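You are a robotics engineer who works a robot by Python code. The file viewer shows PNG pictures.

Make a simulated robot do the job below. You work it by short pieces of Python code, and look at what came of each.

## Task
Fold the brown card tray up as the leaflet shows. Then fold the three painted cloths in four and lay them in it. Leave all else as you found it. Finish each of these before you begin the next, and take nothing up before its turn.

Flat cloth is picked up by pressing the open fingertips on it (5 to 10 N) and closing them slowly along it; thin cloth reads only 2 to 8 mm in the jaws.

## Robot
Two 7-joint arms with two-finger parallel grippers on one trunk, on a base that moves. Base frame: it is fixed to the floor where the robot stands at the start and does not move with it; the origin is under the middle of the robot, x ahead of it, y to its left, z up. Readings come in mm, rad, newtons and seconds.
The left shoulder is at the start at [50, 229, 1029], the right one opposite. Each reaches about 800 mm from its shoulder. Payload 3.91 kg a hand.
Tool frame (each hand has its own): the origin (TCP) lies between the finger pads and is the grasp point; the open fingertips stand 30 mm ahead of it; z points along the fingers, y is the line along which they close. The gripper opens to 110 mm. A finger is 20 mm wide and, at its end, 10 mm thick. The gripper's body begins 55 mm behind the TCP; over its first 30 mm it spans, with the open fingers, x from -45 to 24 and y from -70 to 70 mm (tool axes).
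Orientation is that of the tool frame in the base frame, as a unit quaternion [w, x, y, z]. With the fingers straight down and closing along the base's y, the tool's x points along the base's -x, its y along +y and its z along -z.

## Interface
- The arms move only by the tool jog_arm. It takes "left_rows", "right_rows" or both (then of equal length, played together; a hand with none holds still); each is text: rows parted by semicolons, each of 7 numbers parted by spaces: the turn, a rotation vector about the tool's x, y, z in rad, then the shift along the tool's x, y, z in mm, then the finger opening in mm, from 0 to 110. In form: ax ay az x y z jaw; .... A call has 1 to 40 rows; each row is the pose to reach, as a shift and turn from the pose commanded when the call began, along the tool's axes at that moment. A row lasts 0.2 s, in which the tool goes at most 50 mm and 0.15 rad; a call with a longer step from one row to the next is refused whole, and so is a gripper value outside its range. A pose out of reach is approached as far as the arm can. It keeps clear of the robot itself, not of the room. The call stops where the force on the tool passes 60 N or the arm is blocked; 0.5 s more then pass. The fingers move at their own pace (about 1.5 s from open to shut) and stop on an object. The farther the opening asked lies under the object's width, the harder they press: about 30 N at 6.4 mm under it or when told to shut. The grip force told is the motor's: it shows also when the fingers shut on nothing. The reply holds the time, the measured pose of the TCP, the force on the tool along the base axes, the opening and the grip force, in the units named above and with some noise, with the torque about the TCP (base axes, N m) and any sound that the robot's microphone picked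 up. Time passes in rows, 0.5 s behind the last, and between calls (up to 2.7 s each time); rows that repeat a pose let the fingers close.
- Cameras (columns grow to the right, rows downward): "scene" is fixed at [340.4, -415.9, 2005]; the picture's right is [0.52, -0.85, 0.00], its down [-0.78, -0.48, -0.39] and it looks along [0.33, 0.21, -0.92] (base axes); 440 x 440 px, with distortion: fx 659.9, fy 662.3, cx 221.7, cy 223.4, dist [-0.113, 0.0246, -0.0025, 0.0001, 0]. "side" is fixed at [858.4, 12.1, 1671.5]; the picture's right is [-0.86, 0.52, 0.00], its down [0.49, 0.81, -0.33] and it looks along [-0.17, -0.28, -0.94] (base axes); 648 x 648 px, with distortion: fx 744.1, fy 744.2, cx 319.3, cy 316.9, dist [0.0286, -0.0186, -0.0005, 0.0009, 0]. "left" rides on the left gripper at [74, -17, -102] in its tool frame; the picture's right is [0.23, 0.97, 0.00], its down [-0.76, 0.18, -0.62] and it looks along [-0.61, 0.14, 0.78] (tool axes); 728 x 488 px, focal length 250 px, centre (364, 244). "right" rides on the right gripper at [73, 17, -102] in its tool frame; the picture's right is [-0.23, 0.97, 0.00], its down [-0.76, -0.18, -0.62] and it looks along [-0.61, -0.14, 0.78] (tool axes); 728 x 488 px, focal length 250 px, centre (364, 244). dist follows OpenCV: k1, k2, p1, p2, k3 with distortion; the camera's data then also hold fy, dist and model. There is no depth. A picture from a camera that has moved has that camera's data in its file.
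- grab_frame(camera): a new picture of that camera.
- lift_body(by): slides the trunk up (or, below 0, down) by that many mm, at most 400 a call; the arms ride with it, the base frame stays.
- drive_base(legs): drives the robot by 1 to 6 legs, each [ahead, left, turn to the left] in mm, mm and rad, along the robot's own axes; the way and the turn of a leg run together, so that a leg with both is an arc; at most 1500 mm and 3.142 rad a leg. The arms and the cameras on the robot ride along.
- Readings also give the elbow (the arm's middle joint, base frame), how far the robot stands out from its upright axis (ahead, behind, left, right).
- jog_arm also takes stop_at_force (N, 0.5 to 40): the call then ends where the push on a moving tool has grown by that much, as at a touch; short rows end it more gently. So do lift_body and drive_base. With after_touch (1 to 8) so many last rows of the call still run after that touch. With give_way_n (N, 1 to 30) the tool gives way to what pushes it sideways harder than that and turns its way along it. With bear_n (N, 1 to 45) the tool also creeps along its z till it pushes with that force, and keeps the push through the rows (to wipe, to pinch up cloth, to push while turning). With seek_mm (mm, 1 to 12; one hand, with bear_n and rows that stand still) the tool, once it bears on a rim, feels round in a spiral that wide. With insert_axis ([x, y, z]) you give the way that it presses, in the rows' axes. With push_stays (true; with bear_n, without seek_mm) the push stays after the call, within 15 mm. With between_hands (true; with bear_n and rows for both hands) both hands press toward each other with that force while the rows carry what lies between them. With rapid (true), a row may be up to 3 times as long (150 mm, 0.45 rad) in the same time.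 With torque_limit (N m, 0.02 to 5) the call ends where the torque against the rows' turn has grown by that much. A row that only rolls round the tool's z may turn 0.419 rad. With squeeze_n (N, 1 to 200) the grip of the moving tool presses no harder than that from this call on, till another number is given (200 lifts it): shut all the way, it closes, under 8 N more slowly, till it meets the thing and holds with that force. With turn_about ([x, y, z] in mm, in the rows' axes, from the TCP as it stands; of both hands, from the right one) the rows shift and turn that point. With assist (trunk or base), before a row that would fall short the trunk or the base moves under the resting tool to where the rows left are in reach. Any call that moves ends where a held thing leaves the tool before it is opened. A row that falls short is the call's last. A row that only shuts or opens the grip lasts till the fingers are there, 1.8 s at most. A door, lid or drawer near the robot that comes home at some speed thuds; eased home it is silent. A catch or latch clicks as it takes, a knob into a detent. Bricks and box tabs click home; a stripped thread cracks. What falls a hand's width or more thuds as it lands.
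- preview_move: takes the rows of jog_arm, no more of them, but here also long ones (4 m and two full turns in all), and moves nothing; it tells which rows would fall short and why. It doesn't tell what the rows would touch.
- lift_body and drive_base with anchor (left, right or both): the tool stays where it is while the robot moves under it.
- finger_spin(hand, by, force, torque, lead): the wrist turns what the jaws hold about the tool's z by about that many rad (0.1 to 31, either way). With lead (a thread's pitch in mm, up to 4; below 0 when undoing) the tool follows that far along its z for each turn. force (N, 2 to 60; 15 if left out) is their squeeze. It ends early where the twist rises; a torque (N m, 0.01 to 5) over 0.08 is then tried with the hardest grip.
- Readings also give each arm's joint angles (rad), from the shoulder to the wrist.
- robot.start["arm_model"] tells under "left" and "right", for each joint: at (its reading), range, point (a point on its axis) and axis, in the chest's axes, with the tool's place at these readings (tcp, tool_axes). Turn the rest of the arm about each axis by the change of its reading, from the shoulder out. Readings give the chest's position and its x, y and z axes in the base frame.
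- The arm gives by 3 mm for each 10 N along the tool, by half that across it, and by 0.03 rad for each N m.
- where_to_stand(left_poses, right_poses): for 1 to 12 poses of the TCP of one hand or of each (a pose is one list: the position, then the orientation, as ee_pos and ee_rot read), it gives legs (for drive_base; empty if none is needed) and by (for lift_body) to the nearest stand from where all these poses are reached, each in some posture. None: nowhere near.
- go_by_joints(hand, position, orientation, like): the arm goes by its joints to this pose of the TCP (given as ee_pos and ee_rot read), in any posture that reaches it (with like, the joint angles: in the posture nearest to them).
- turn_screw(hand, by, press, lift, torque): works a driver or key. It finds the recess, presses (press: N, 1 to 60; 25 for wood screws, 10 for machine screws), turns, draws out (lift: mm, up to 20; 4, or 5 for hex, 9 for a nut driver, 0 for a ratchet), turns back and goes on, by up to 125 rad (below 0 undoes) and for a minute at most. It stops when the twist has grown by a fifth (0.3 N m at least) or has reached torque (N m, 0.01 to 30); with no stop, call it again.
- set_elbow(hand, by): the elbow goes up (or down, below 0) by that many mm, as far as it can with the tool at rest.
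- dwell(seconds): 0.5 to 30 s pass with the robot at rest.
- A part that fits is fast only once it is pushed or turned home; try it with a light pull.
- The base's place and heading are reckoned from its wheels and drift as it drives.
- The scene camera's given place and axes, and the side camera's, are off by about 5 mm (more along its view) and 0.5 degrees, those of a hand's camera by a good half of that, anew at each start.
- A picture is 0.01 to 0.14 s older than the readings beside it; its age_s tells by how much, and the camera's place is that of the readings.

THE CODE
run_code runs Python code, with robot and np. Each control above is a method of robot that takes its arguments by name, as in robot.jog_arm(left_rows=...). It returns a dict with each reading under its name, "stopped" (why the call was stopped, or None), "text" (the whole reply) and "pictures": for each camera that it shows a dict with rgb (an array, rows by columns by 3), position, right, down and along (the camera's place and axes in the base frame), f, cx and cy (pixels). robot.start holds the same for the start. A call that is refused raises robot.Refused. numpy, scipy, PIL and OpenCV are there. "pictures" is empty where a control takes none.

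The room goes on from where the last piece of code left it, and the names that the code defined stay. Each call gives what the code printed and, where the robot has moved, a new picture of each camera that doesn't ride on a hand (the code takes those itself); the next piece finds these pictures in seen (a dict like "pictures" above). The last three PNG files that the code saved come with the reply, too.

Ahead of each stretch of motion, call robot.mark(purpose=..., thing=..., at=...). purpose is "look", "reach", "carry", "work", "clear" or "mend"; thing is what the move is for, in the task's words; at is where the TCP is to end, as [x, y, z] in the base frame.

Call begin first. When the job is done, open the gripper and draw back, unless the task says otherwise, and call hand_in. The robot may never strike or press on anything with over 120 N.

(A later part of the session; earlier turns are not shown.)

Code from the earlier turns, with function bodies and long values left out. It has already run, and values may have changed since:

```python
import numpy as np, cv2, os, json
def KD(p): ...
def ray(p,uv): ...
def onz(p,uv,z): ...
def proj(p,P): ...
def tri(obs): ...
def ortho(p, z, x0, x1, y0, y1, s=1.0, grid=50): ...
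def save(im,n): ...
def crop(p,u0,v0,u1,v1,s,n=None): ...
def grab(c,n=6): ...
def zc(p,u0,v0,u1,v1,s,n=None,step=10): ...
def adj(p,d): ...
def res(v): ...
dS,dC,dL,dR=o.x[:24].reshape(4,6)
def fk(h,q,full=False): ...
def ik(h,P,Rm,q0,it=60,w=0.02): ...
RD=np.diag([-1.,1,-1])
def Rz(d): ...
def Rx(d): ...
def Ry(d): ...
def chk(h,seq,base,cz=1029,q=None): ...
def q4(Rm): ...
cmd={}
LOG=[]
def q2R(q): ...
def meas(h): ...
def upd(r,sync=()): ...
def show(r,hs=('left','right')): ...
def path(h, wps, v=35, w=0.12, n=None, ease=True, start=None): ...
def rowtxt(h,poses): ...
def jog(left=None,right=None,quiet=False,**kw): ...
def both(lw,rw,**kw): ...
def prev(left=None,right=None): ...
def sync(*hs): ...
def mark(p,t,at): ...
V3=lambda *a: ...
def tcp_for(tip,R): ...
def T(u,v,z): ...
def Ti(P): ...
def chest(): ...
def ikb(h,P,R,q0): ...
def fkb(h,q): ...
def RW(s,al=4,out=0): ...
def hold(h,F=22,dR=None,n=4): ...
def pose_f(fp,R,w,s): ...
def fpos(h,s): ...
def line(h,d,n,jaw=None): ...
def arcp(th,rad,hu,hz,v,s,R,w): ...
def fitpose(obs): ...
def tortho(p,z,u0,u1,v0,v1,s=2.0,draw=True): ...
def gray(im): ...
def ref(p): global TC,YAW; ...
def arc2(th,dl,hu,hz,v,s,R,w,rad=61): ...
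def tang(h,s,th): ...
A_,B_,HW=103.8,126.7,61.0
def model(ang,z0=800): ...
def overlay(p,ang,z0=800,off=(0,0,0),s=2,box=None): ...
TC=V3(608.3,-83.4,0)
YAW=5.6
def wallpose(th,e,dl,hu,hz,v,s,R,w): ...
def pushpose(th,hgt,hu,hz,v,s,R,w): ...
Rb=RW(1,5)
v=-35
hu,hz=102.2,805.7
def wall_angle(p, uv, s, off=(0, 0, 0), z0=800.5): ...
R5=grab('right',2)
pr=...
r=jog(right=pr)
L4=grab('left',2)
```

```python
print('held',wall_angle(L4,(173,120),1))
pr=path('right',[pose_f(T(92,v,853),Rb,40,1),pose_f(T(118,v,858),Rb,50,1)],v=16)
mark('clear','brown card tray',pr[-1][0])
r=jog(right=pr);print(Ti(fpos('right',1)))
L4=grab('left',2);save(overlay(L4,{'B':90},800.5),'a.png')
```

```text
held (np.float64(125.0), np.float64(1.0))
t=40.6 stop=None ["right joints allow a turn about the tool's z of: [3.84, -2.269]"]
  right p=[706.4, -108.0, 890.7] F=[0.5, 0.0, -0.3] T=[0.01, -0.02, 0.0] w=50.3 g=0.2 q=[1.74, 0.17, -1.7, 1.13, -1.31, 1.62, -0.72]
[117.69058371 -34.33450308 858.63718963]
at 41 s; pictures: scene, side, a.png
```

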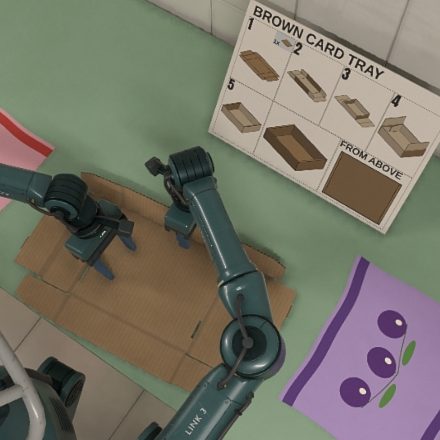

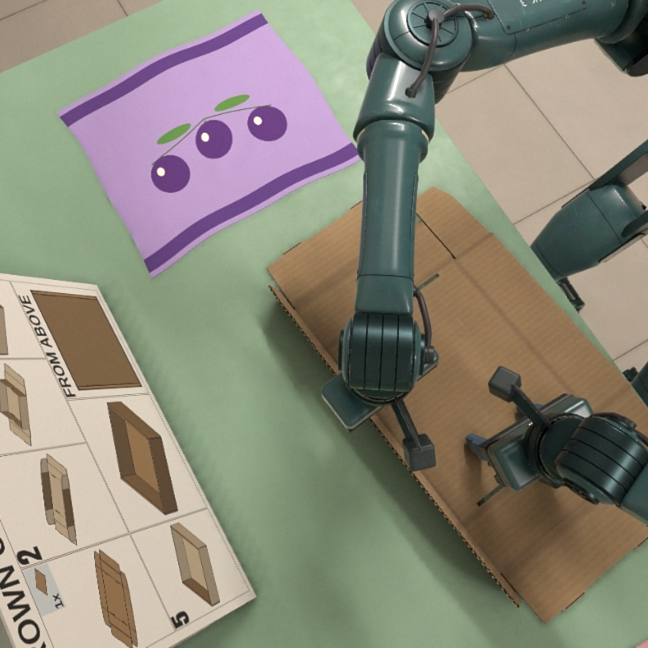

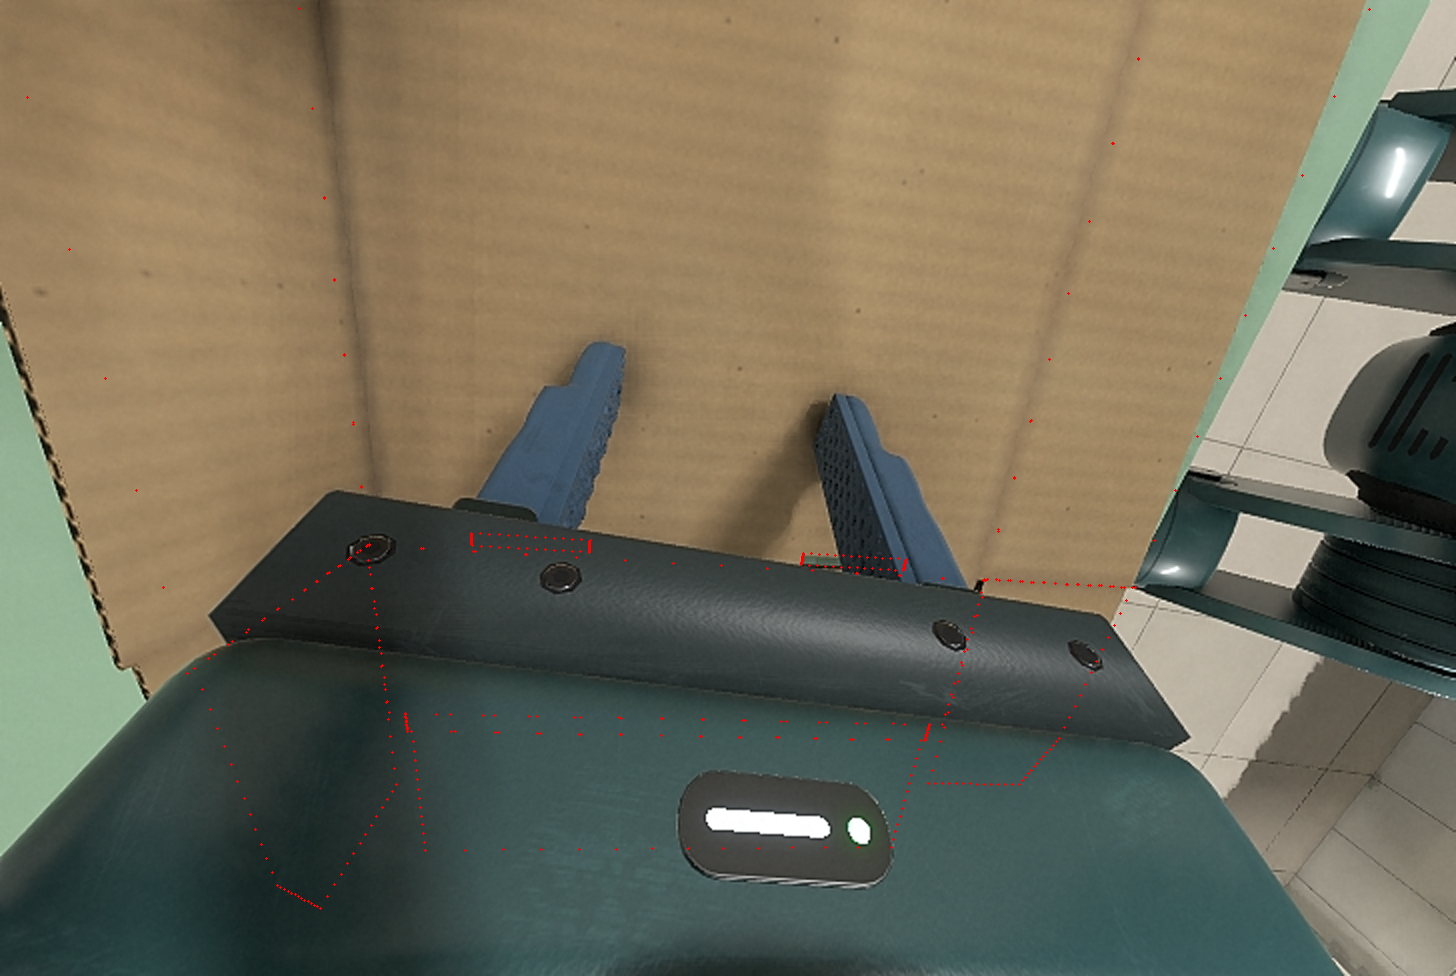

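```python
def facepose(th,rad,hu,hz,v,s,R,w):
    t=np.radians(th);return pose_f(T(hu+s*(rad*np.cos(t)+2.5*np.sin(t)),v,hz+rad*np.sin(t)-2.5*np.cos(t)),R,w,s)
pr=[facepose(th,49,hu,hz,v,1,Rb,w) for th,w in ((88,44),(106,36),(124,28),(140,26),(151,26),(156,26))]
mark('work','brown card tray',pr[-1][0])
r=jog(right=pr);print(Ti(fpos('right',1)),tang('right',1,150))
L4=grab('left',2);save(overlay(L4,{'B':150},800.5),'a.png')
pr=[facepose(th,rad,hu,hz,v,1,Rb,w) for th,rad,w in ((146,49,26),(126,50,28),(106,51,34),(88,53,42),(76,55,50))]
mark('clear','brown card tray',pr[-1][0])
r=jog(right=pr);print(Ti(fpos('right',1)))
L5=grab('left',2);save(overlay(L5,{'B':90},800.5),'b.png')
```

```text
! right off by [1.8 1.4 7.9]
t=42.3 stop=None ["right joints allow a turn about the tool's z of: [3.665, -2.443]"]
  right p=[661.4, -112.1, 866.8] F=[3.6, 0.8, 14.1] T=[0.0, -0.24, -0.04] w=26.2 g=1.5 q=[1.72, 0.28, -1.71, 1.42, -1.35, 1.54, -0.55]
[ 61.03198241 -33.77079719 835.96306897] radial 3.9 tangential -14.0
t=45.0 stop=None ["right joints allow a turn about the tool's z of: [3.84, -2.269]"]
  right p=[707.1, -107.9, 890.3] F=[0.1, 0.1, 0.1] T=[-0.02, 0.0, 0.0] w=50.2 g=0.0 q=[1.74, 0.17, -1.69, 1.13, -1.32, 1.62, -0.72]
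[118.57402166 -34.1673023  858.40037852]
at 45 s; pictures: scene, side, a.png, b.png
```

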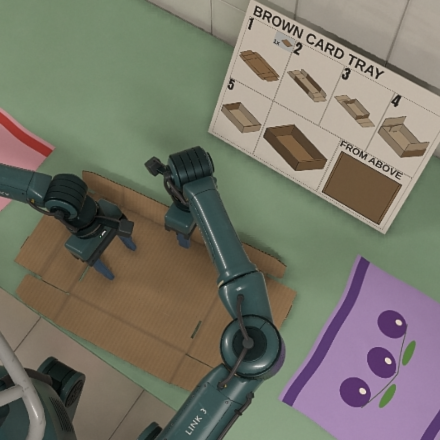

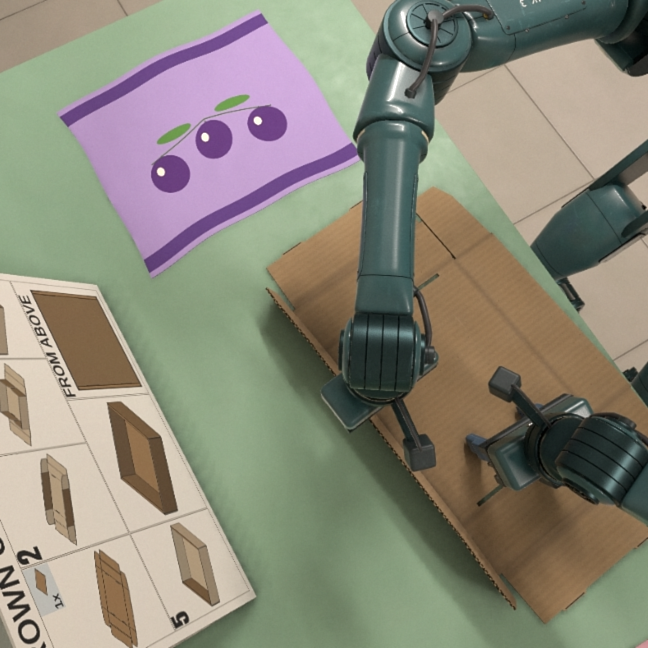

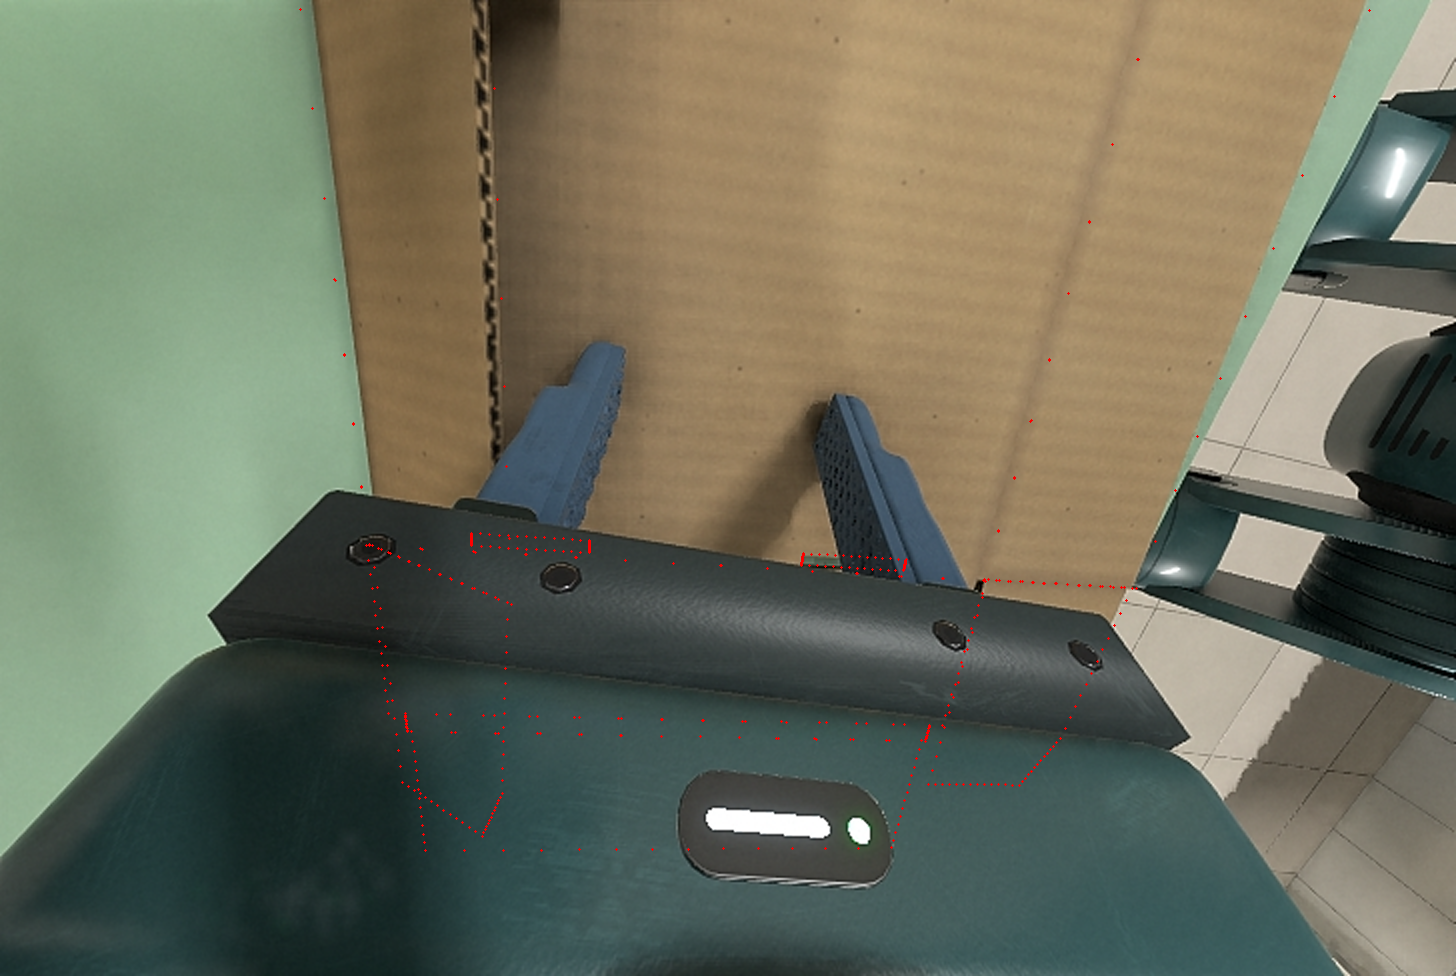

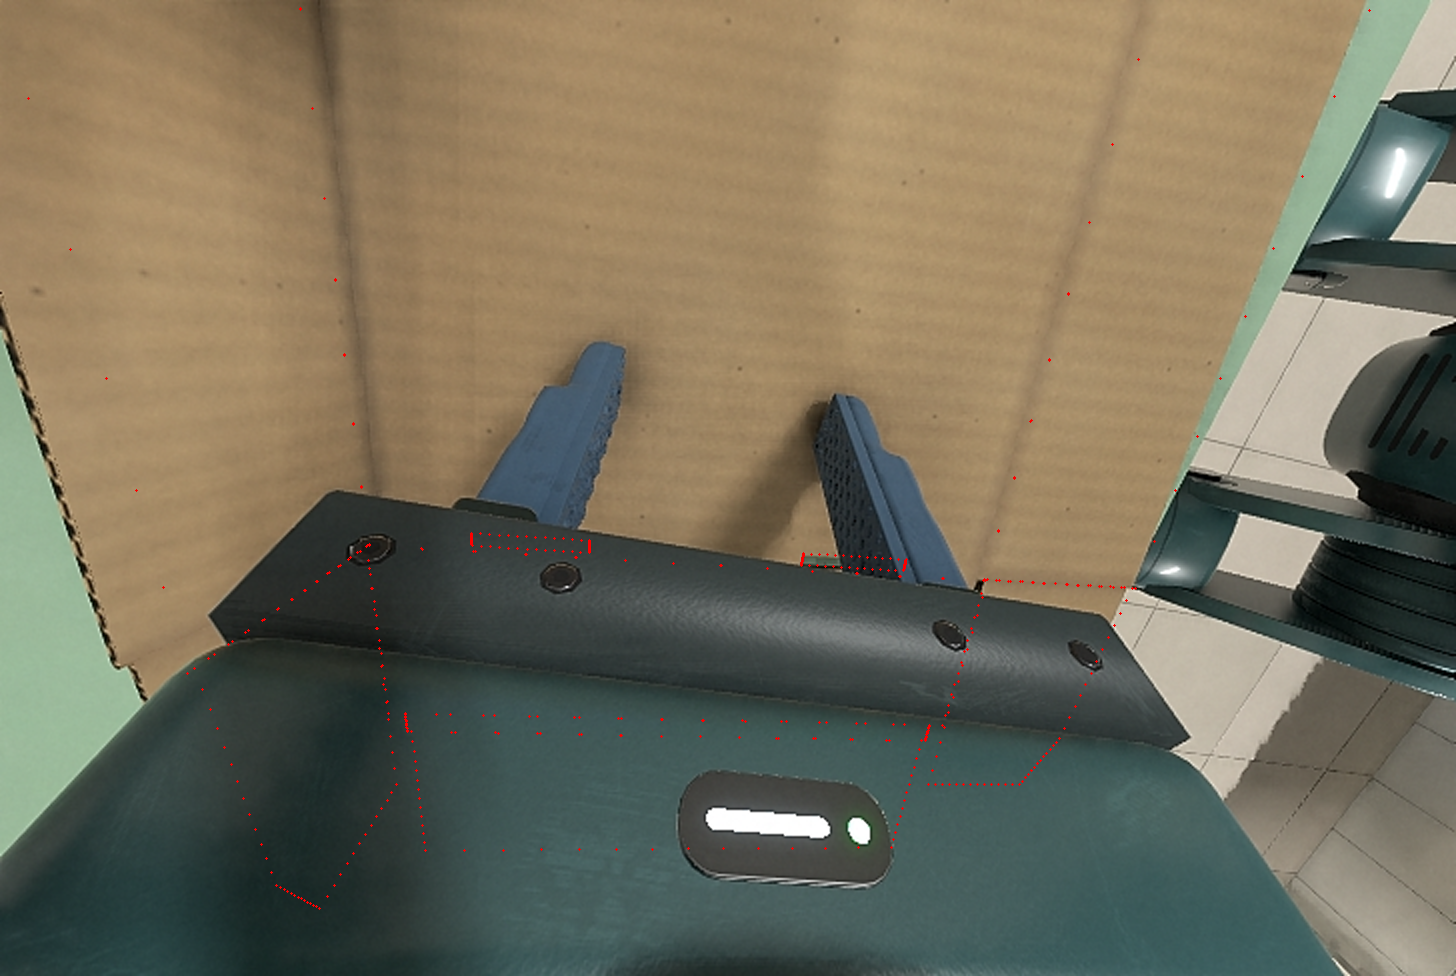

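```python
for t in LOG[-5:]: print([l for l in t.split('\n') if 'force' in l[:16] or 'torque' in l[:16] or 'time' in l[:5] or 'sound' in l])
print(wall_angle(L5,(30,250),1))
S4=grab('side',3);C4=grab('scene',3);R5=grab('right',3)
save(overlay(adj(S4,dS),{'B':77},800,s=3,box=(220,170,648,648)),'b.png')
save(overlay(adj(C4,dC),{'B':77},800,s=4,box=(0,150,320,410)),'c.png')
zc(R5,330,100,520,300,6,'a.png')
```

```text
['time: 37.9', 'left_ft_force: [-4.0, 1.8, 28.9]', 'left_torque: [0.03, 0.13, -0.37]', 'right_ft_force: [1.4, -0.4, -1.0]', 'right_torque: [-0.05, -0.02, -0.04]']
['time: 39.4', 'left_ft_force: [-3.1, 1.3, 28.3]', 'left_torque: [0.01, 0.16, -0.39]', 'right_ft_force: [2.6, 0.4, 5.7]', 'right_torque: [0.01, -0.14, -0.01]']
['time: 40.6', 'left_ft_force: [-3.7, 1.7, 28.6]', 'left_torque: [0.02, 0.14, -0.37]', 'right_ft_force: [0.5, 0.0, -0.3]', 'right_torque: [0.01, -0.02, 0.0]']
['time: 42.3', 'left_ft_force: [-2.6, 2.0, 30.7]', 'left_torque: [0.01, 0.18, -0.36]', 'right_ft_force: [3.6, 0.8, 14.1]', 'right_torque: [0.0, -0.24, -0.04]']
['time: 45.0', 'left_ft_force: [-3.7, 2.1, 30.7]', 'left_torque: [0.03, 0.16, -0.35]', 'right_ft_force: [0.1, 0.1, 0.1]', 'right_torque: [-0.02, 0.0, 0.0]']
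(np.float64(77.25), np.float64(0.6))
at 45 s; pictures: b.png, c.png, a.png
```

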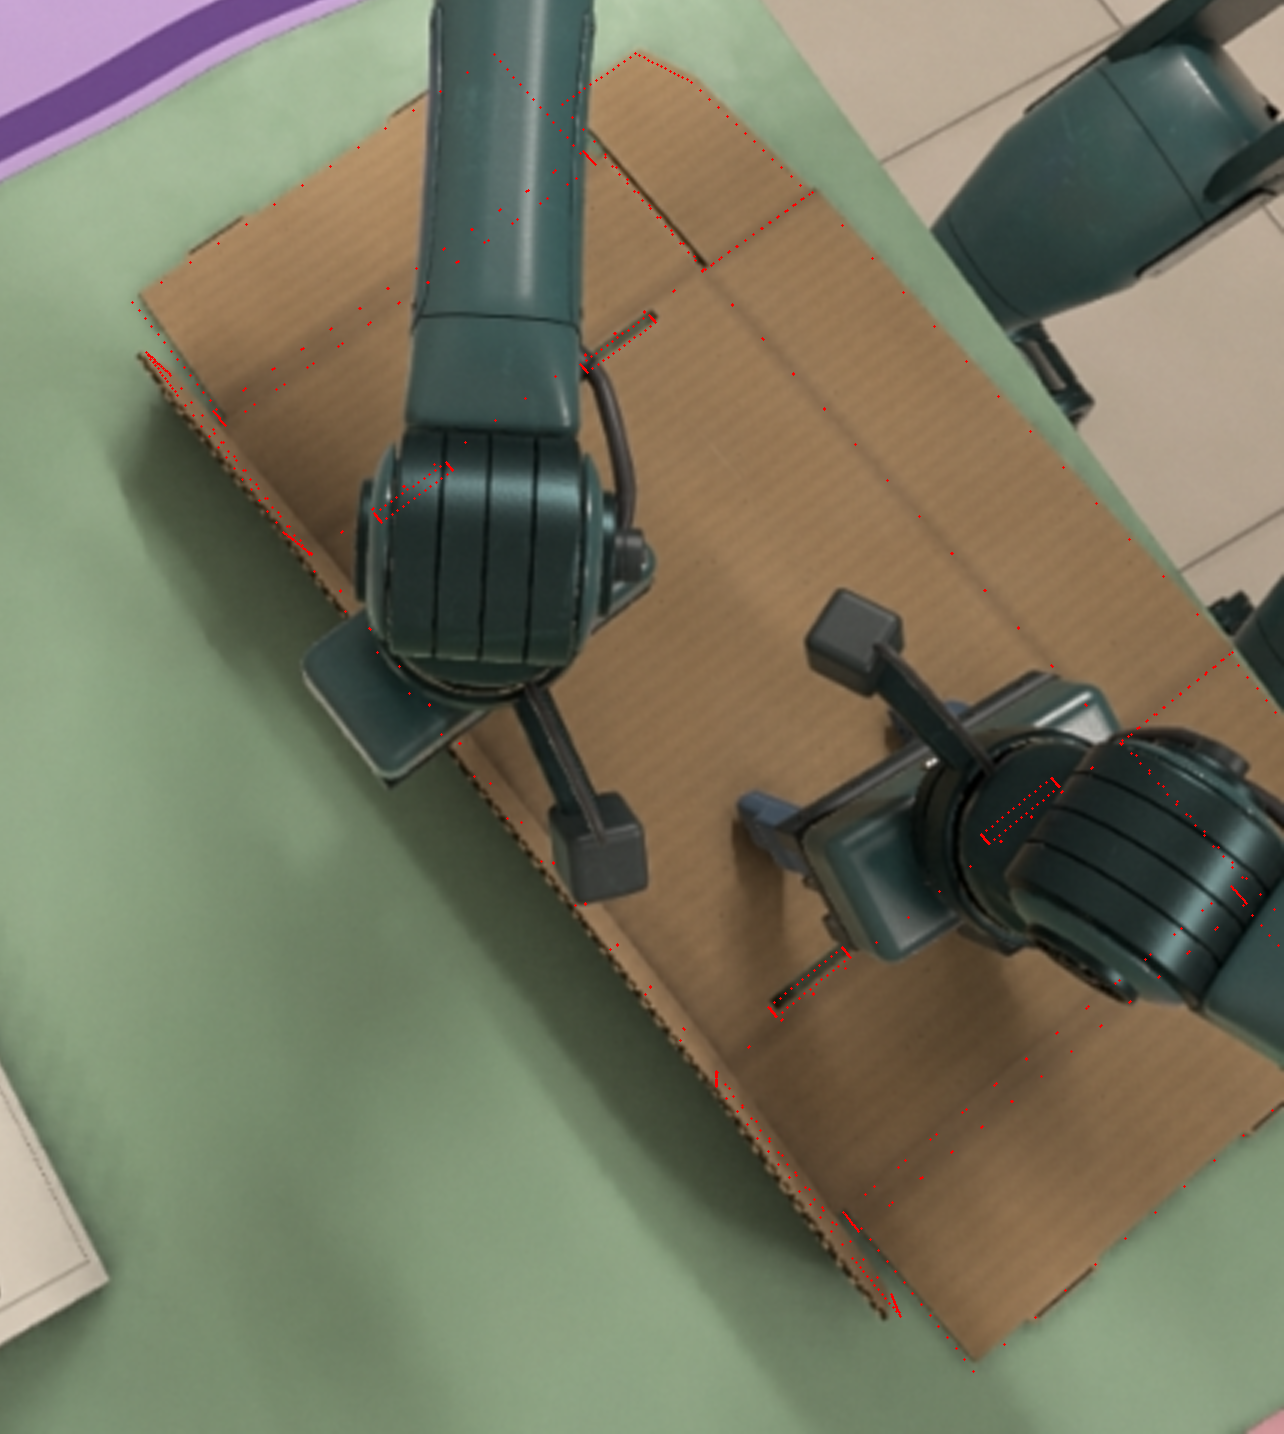

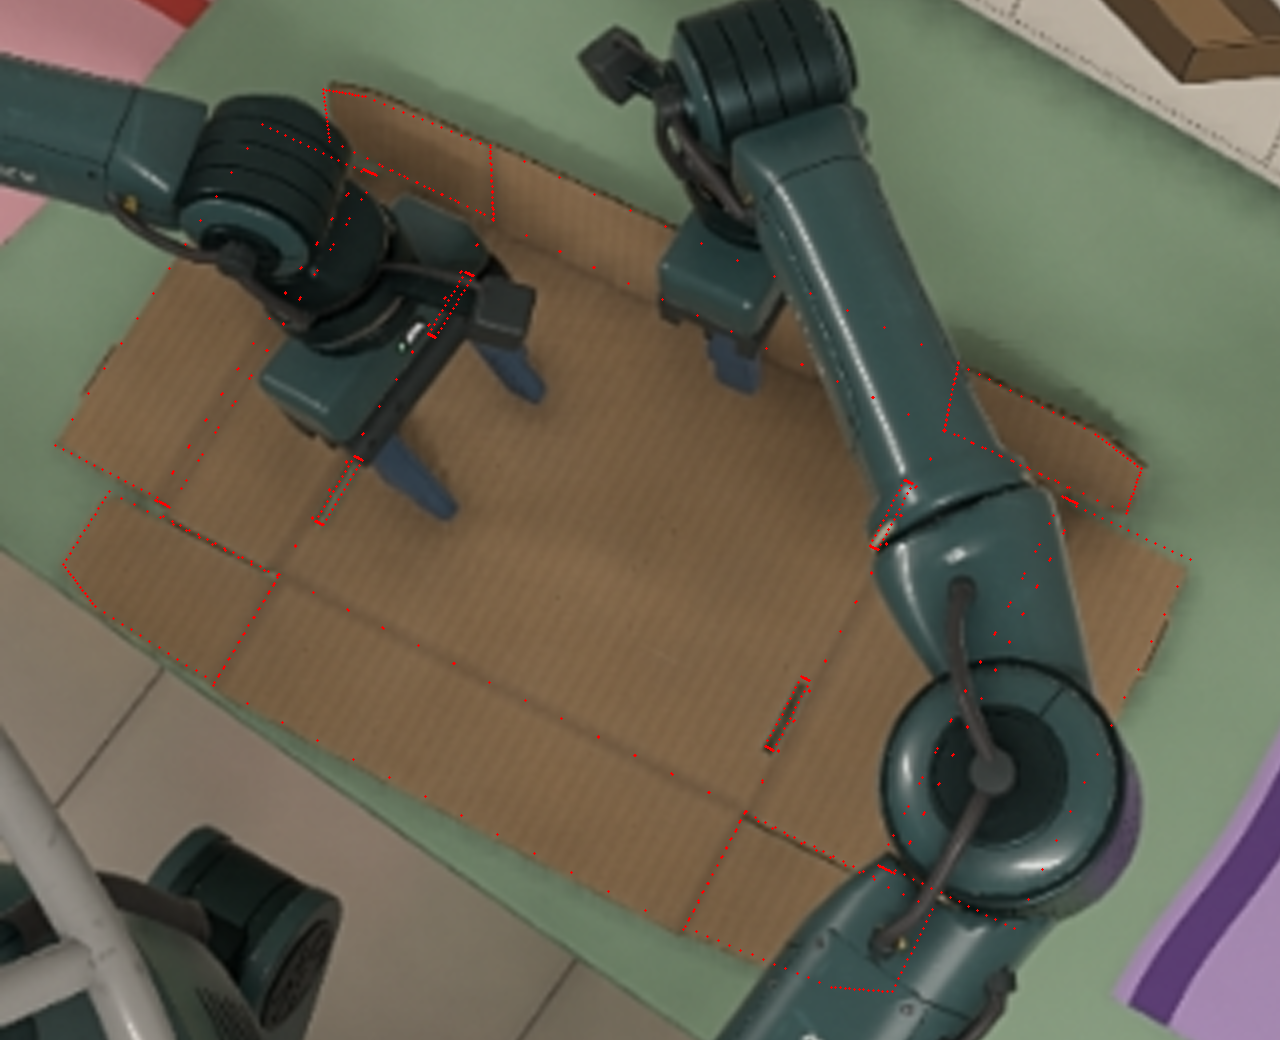

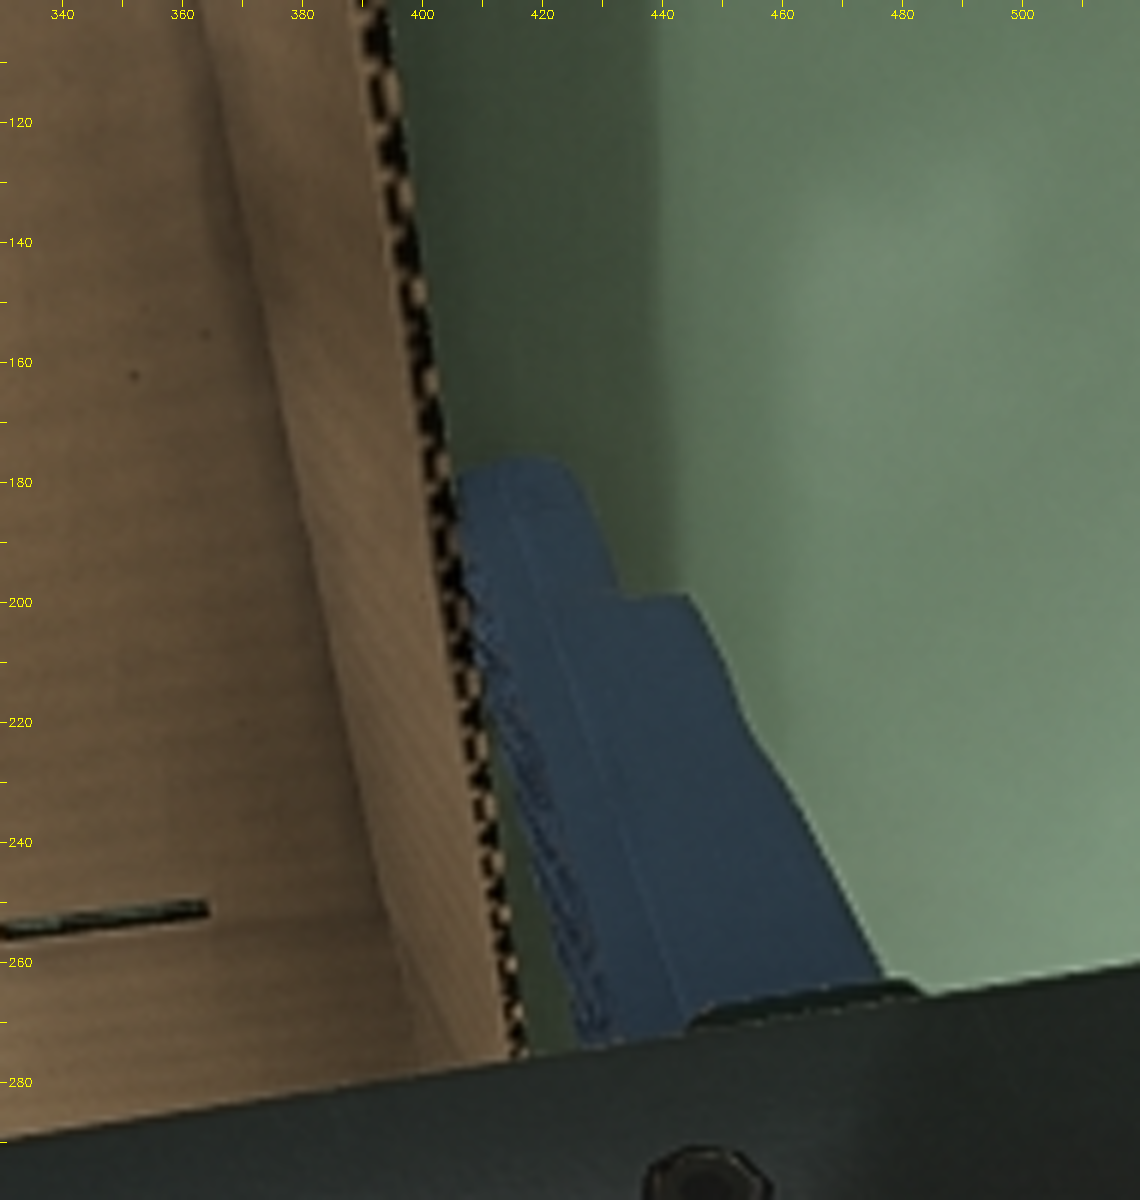

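```python
sync('right')
Rf=Ry(-10)@Rz(-90)@RD
gF=pose_f(V3(396,-128,850),Rf,70,-1)
pr=path('right',[(T(85,-55,925),Rb,56),(T(0,-90,925),None,62),(T(-110,-75,905),Rf,70),gF],v=40)
prev(right=pr)
mark('reach','brown card tray',gF[0])
r=jog(right=pr)
p0,Rl=meas('left');cmd['left']=[p0,Rl,60]
Rl2=Rz(-5.6)@Rl;tip=p0+30*Rl[:,2]
P2=tcp_for(tip+[-31,3,0],Rl2)
pl=[(p0,Rl,60)]+path('left',[(P2,Rl2,60)],v=7)
mark('carry','brown card tray',P2)
r=jog(left=pl,bear_n=12,insert_axis=(Rl.T@V3(0,0,-1)).round(3).tolist())
```

```text
every row is in reach
t=48.3 stop=None ["right joints allow a turn about the tool's z of: [3.142, -1.222]"]
  right p=[425.6, -127.6, 888.0] F=[0.3, -0.1, 0.0] T=[0.0, 0.06, 0.01] w=68.3 g=0.1 q=[1.94, 0.38, -1.65, 2.44, -1.45, 1.43, 0.48]
t=50.2 stop=None ["left joints allow a turn about the tool's z of: [2.443, -3.491]"]
  left p=[569.3, 2.0, 832.1] F=[4.4, 0.3, 12.7] T=[-0.03, -0.09, 0.11] w=60.6 g=0.2 q=[1.66, 0.74, -1.74, 2.01, -1.4, 1.11, -0.44]
at 50 s; pictures: scene, side
```

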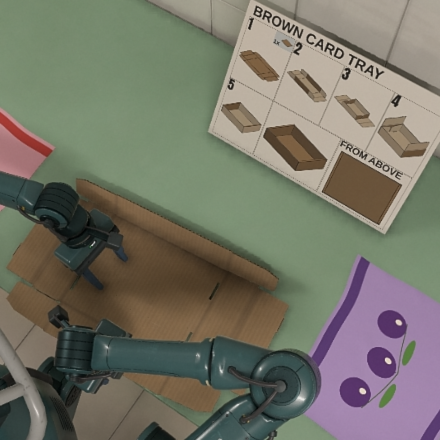

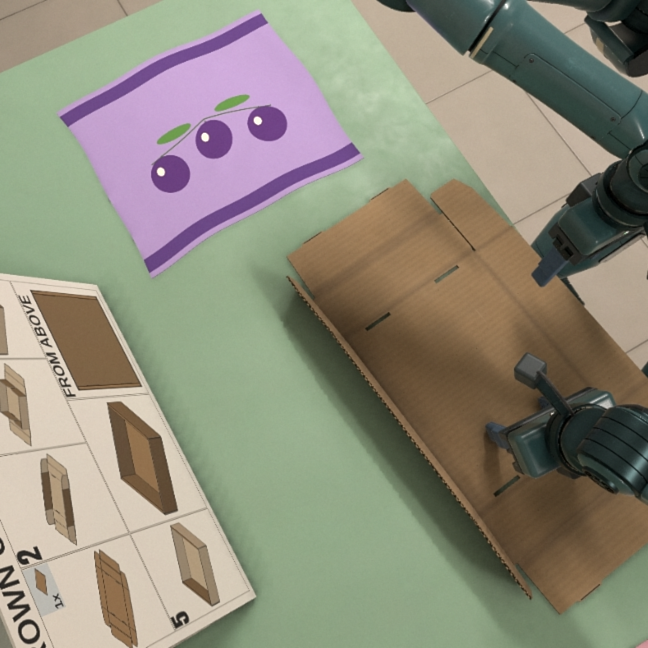

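```python
def slots(p,z=800,which=((1,1),(1,-1),(-1,1),(-1,-1)),rad=16):
    out=[]
    for a,b in which:
        u0,v0=a*54.3,b*122.4;s=3
        im=tortho(p,z,u0-22-rad,u0+22+rad,v0-rad,v0+rad,s,False).astype(np.float32)
        k=cv2.GaussianBlur((im[...,0]-im[...,1])/(im[...,1]+10),(0,0),1.5)
        tpl=np.ones((int(45*s),int(11*s)),np.float32);tpl[int(4*s):int(41*s),int(3.3*s):int(7.7*s)+1]=0
        m=cv2.matchTemplate(k,tpl,cv2.TM_CCOEFF_NORMED);_,mx,_,(x,y)=cv2.minMaxLoc(m)
        u=u0+22+rad-(y+tpl.shape[0]/2)/s;v=v0+rad-(x+tpl.shape[1]/2)/s
        out.append(((u0,v0),T(u,v,z),round(mx,2)))
    return out
def refit(ps,thr=0.7,set_=True,**kw):
    global TC,YAW
    obs=[]
    for p in ps:
        for a,b,m in slots(p,**kw):
            if m>thr: obs.append((a,b))
            print('  ',a,b[:2].round(1),m)
    c,yw,sc,e=fitpose(obs);print('pose',c.round(1),round(yw,2),'scale',round(sc,3),'err',round(e,1))
    if set_: TC=V3(c[0],c[1],0);YAW=yw
TC=V3(577,-81,0);YAW=1.0
S4=adj(grab('side',3),dS);C4=adj(grab('scene',3),dC);R5=grab('right',3);L4=grab('left',3)
refit([S4,C4])
save(overlay(S4,{'B':77},800,s=3,box=(220,170,648,648)),'b.png')
save(overlay(R5,{'B':77},805,off=(0,6,0)),'a.png');save(overlay(L4,{'B':77},800.5),'c.png')
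```

```text
(54.3, 122.4) [626.6  43.1] 0.8
   (54.3, -122.4) [ 643.2 -200.8] 0.79
   (-54.3, 122.4) [524.4  41.3] 0.35
   (-54.3, -122.4) [ 537.4 -208.6] 0.82
   (54.3, 122.4) [613.5  48.6] 0.24
   (54.3, -122.4) [ 647.2 -200. ] 0.66
   (-54.3, 122.4) [509.8  35.7] 0.51
   (-54.3, -122.4) [ 509.2 -198.1] 0.21
pose [581.4 -82.7] 4.18 scale 0.996 err 1.3
at 50 s; pictures: b.png, a.png, c.png
```

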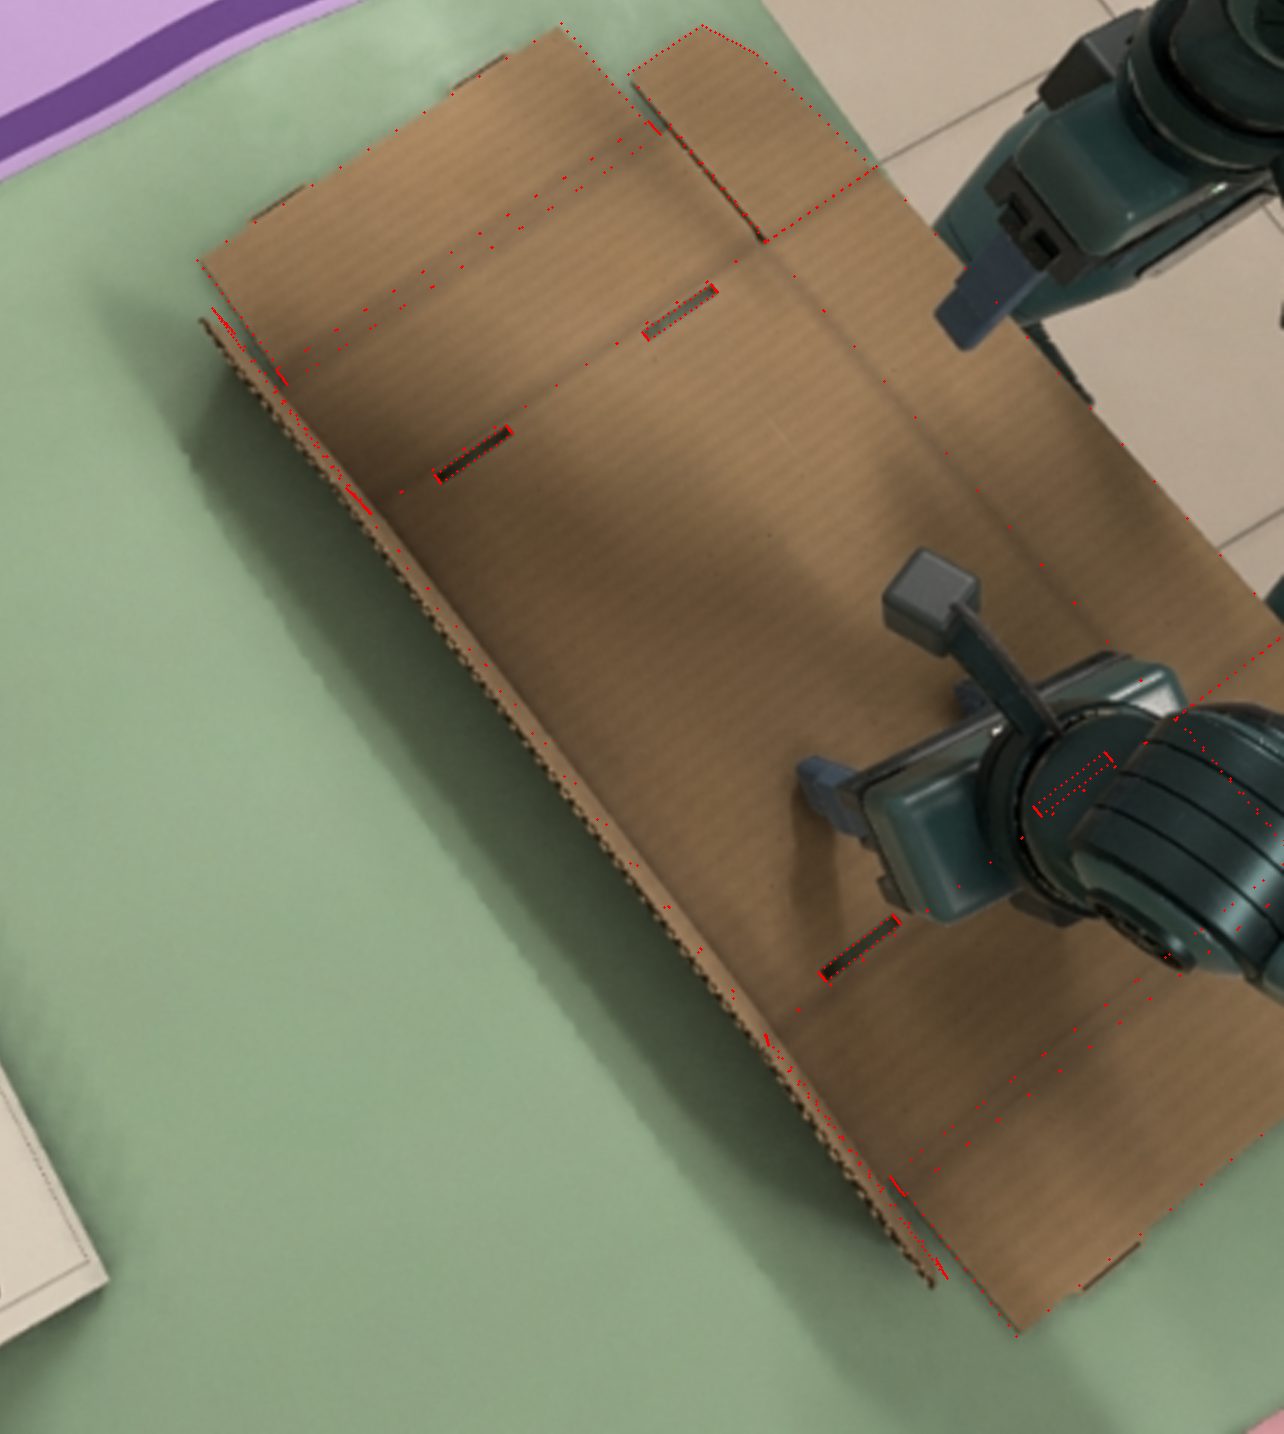

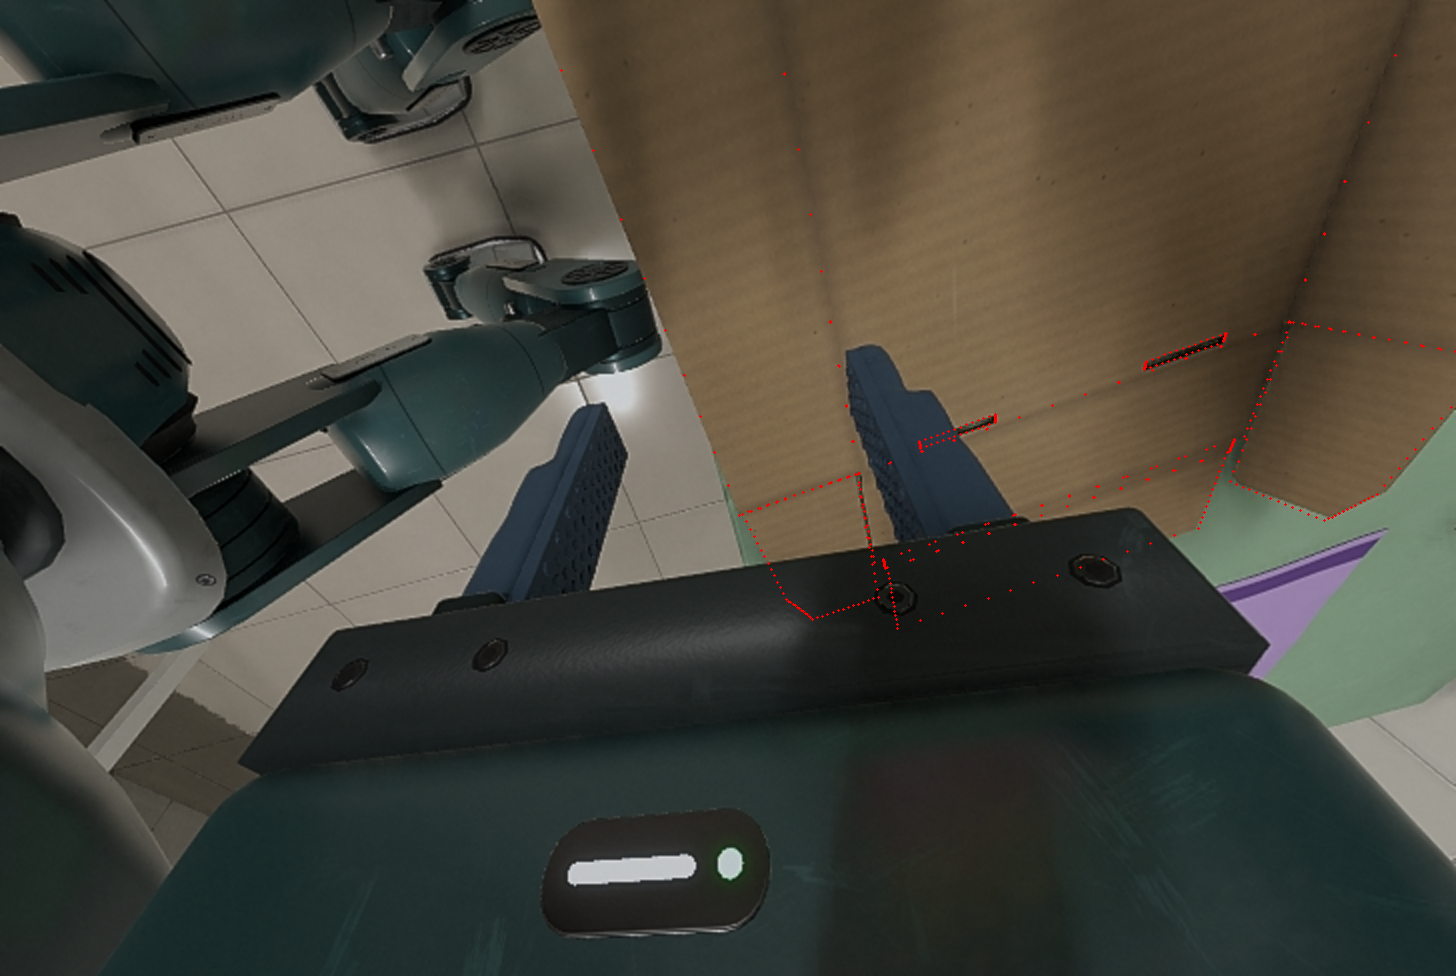

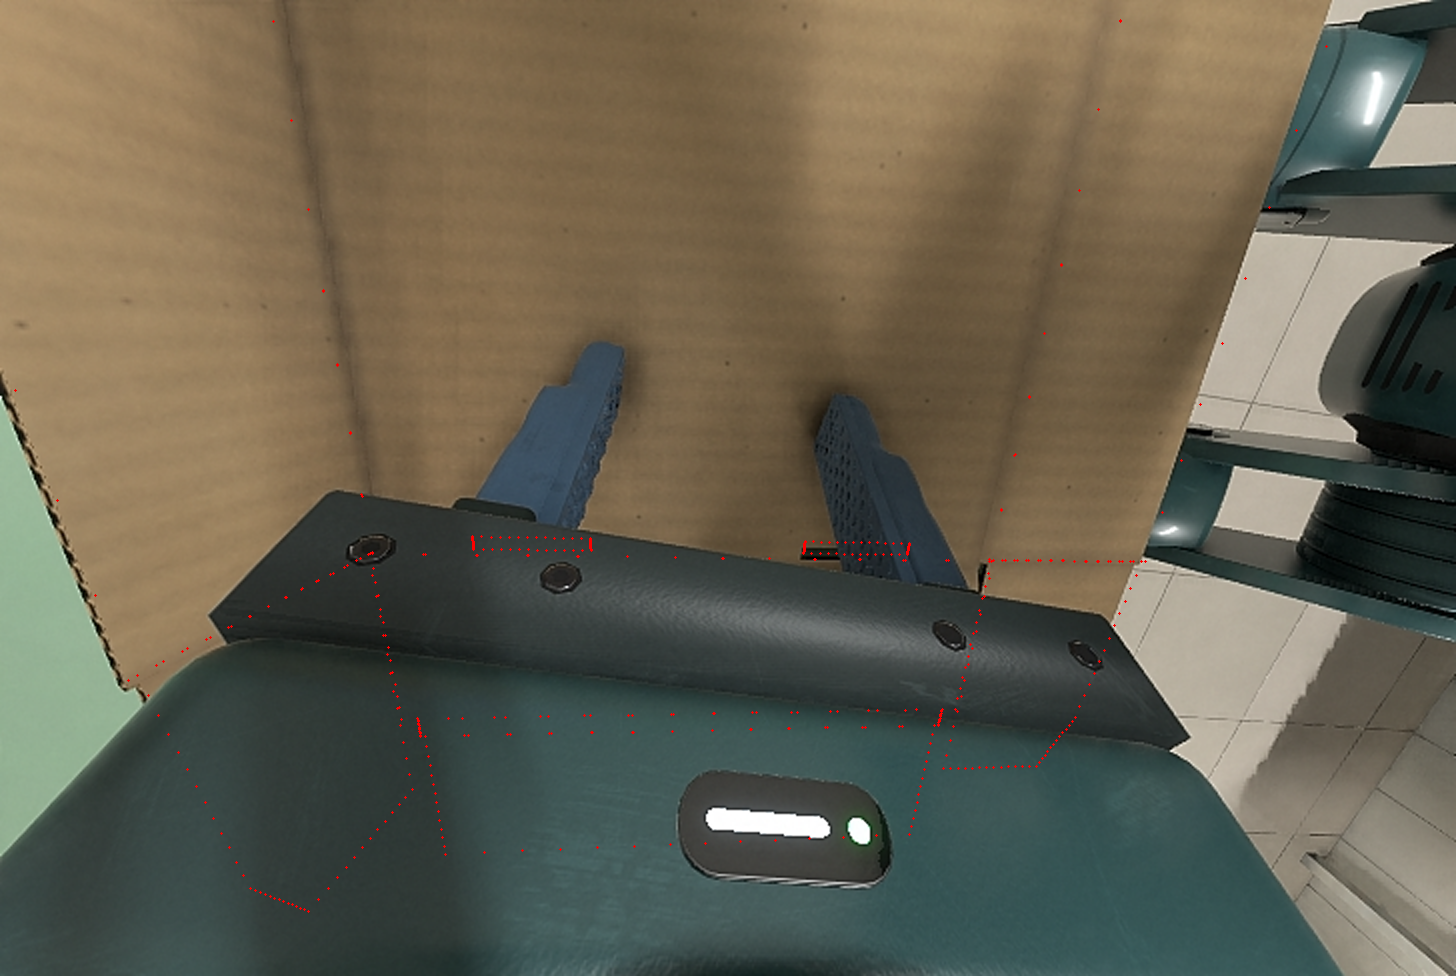

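```python
p0,Rl=meas('left');cmd['left']=[p0,Rl,60]
mark('work','brown card tray',p0)
r=jog(left=[(p0,Rl,44)]*5,bear_n=25,push_stays=True,insert_axis=(Rl.T@V3(0,0,-1)).round(3).tolist())
S4=adj(grab('side',2),dS);refit([S4],which=((1,1),(1,-1),(-1,-1)))
sync('right')
hu,hz,v=-103.8+0.3,805.0,-20
Rf=RW(-1,8)
a=wallpose(0,13,-9,hu,hz,v,-1,Rf,70)
pr=path('right',[(a[0]+[-2,0,30],Rf,70),a],v=22)
mark('reach','brown card tray',a[0])
r=jog(right=pr);print(Ti(fpos('right',-1)))
R5=grab('right',3);save(overlay(R5,{'B':76},805,off=(0,6,0)),'a.png')
```

```text
t=51.5 stop=None ["left joints allow a turn about the tool's z of: [2.443, -3.491]"]
  left p=[568.5, 2.0, 831.7] F=[1.8, 4.7, 27.1] T=[0.09, 0.18, -0.09] w=44.8 g=3.9 q=[1.66, 0.73, -1.74, 2.01, -1.4, 1.12, -0.44]
   (54.3, 122.4) [624.5  43. ] 0.81
   (54.3, -122.4) [ 642.6 -200.8] 0.82
   (-54.3, -122.4) [ 536.7 -208.5] 0.86
pose [580.  -82.8] 4.46 scale 0.995 err 1.2
  ! right off by [-0.9  0.2  3.6]
t=53.1 stop=None ["right joints allow a turn about the tool's z of: [2.618, -3.316]"]
  right p=[439.9, -113.6, 827.8] F=[-4.8, -1.5, 12.6] T=[0.06, -0.38, -0.01] w=70.6 g=0.0 q=[1.8, 0.32, -1.8, 2.38, -1.67, 1.36, 0.41]
[-172.42971298  -19.69086307  792.77066643]
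at 53 s; pictures: scene, side, a.png
```

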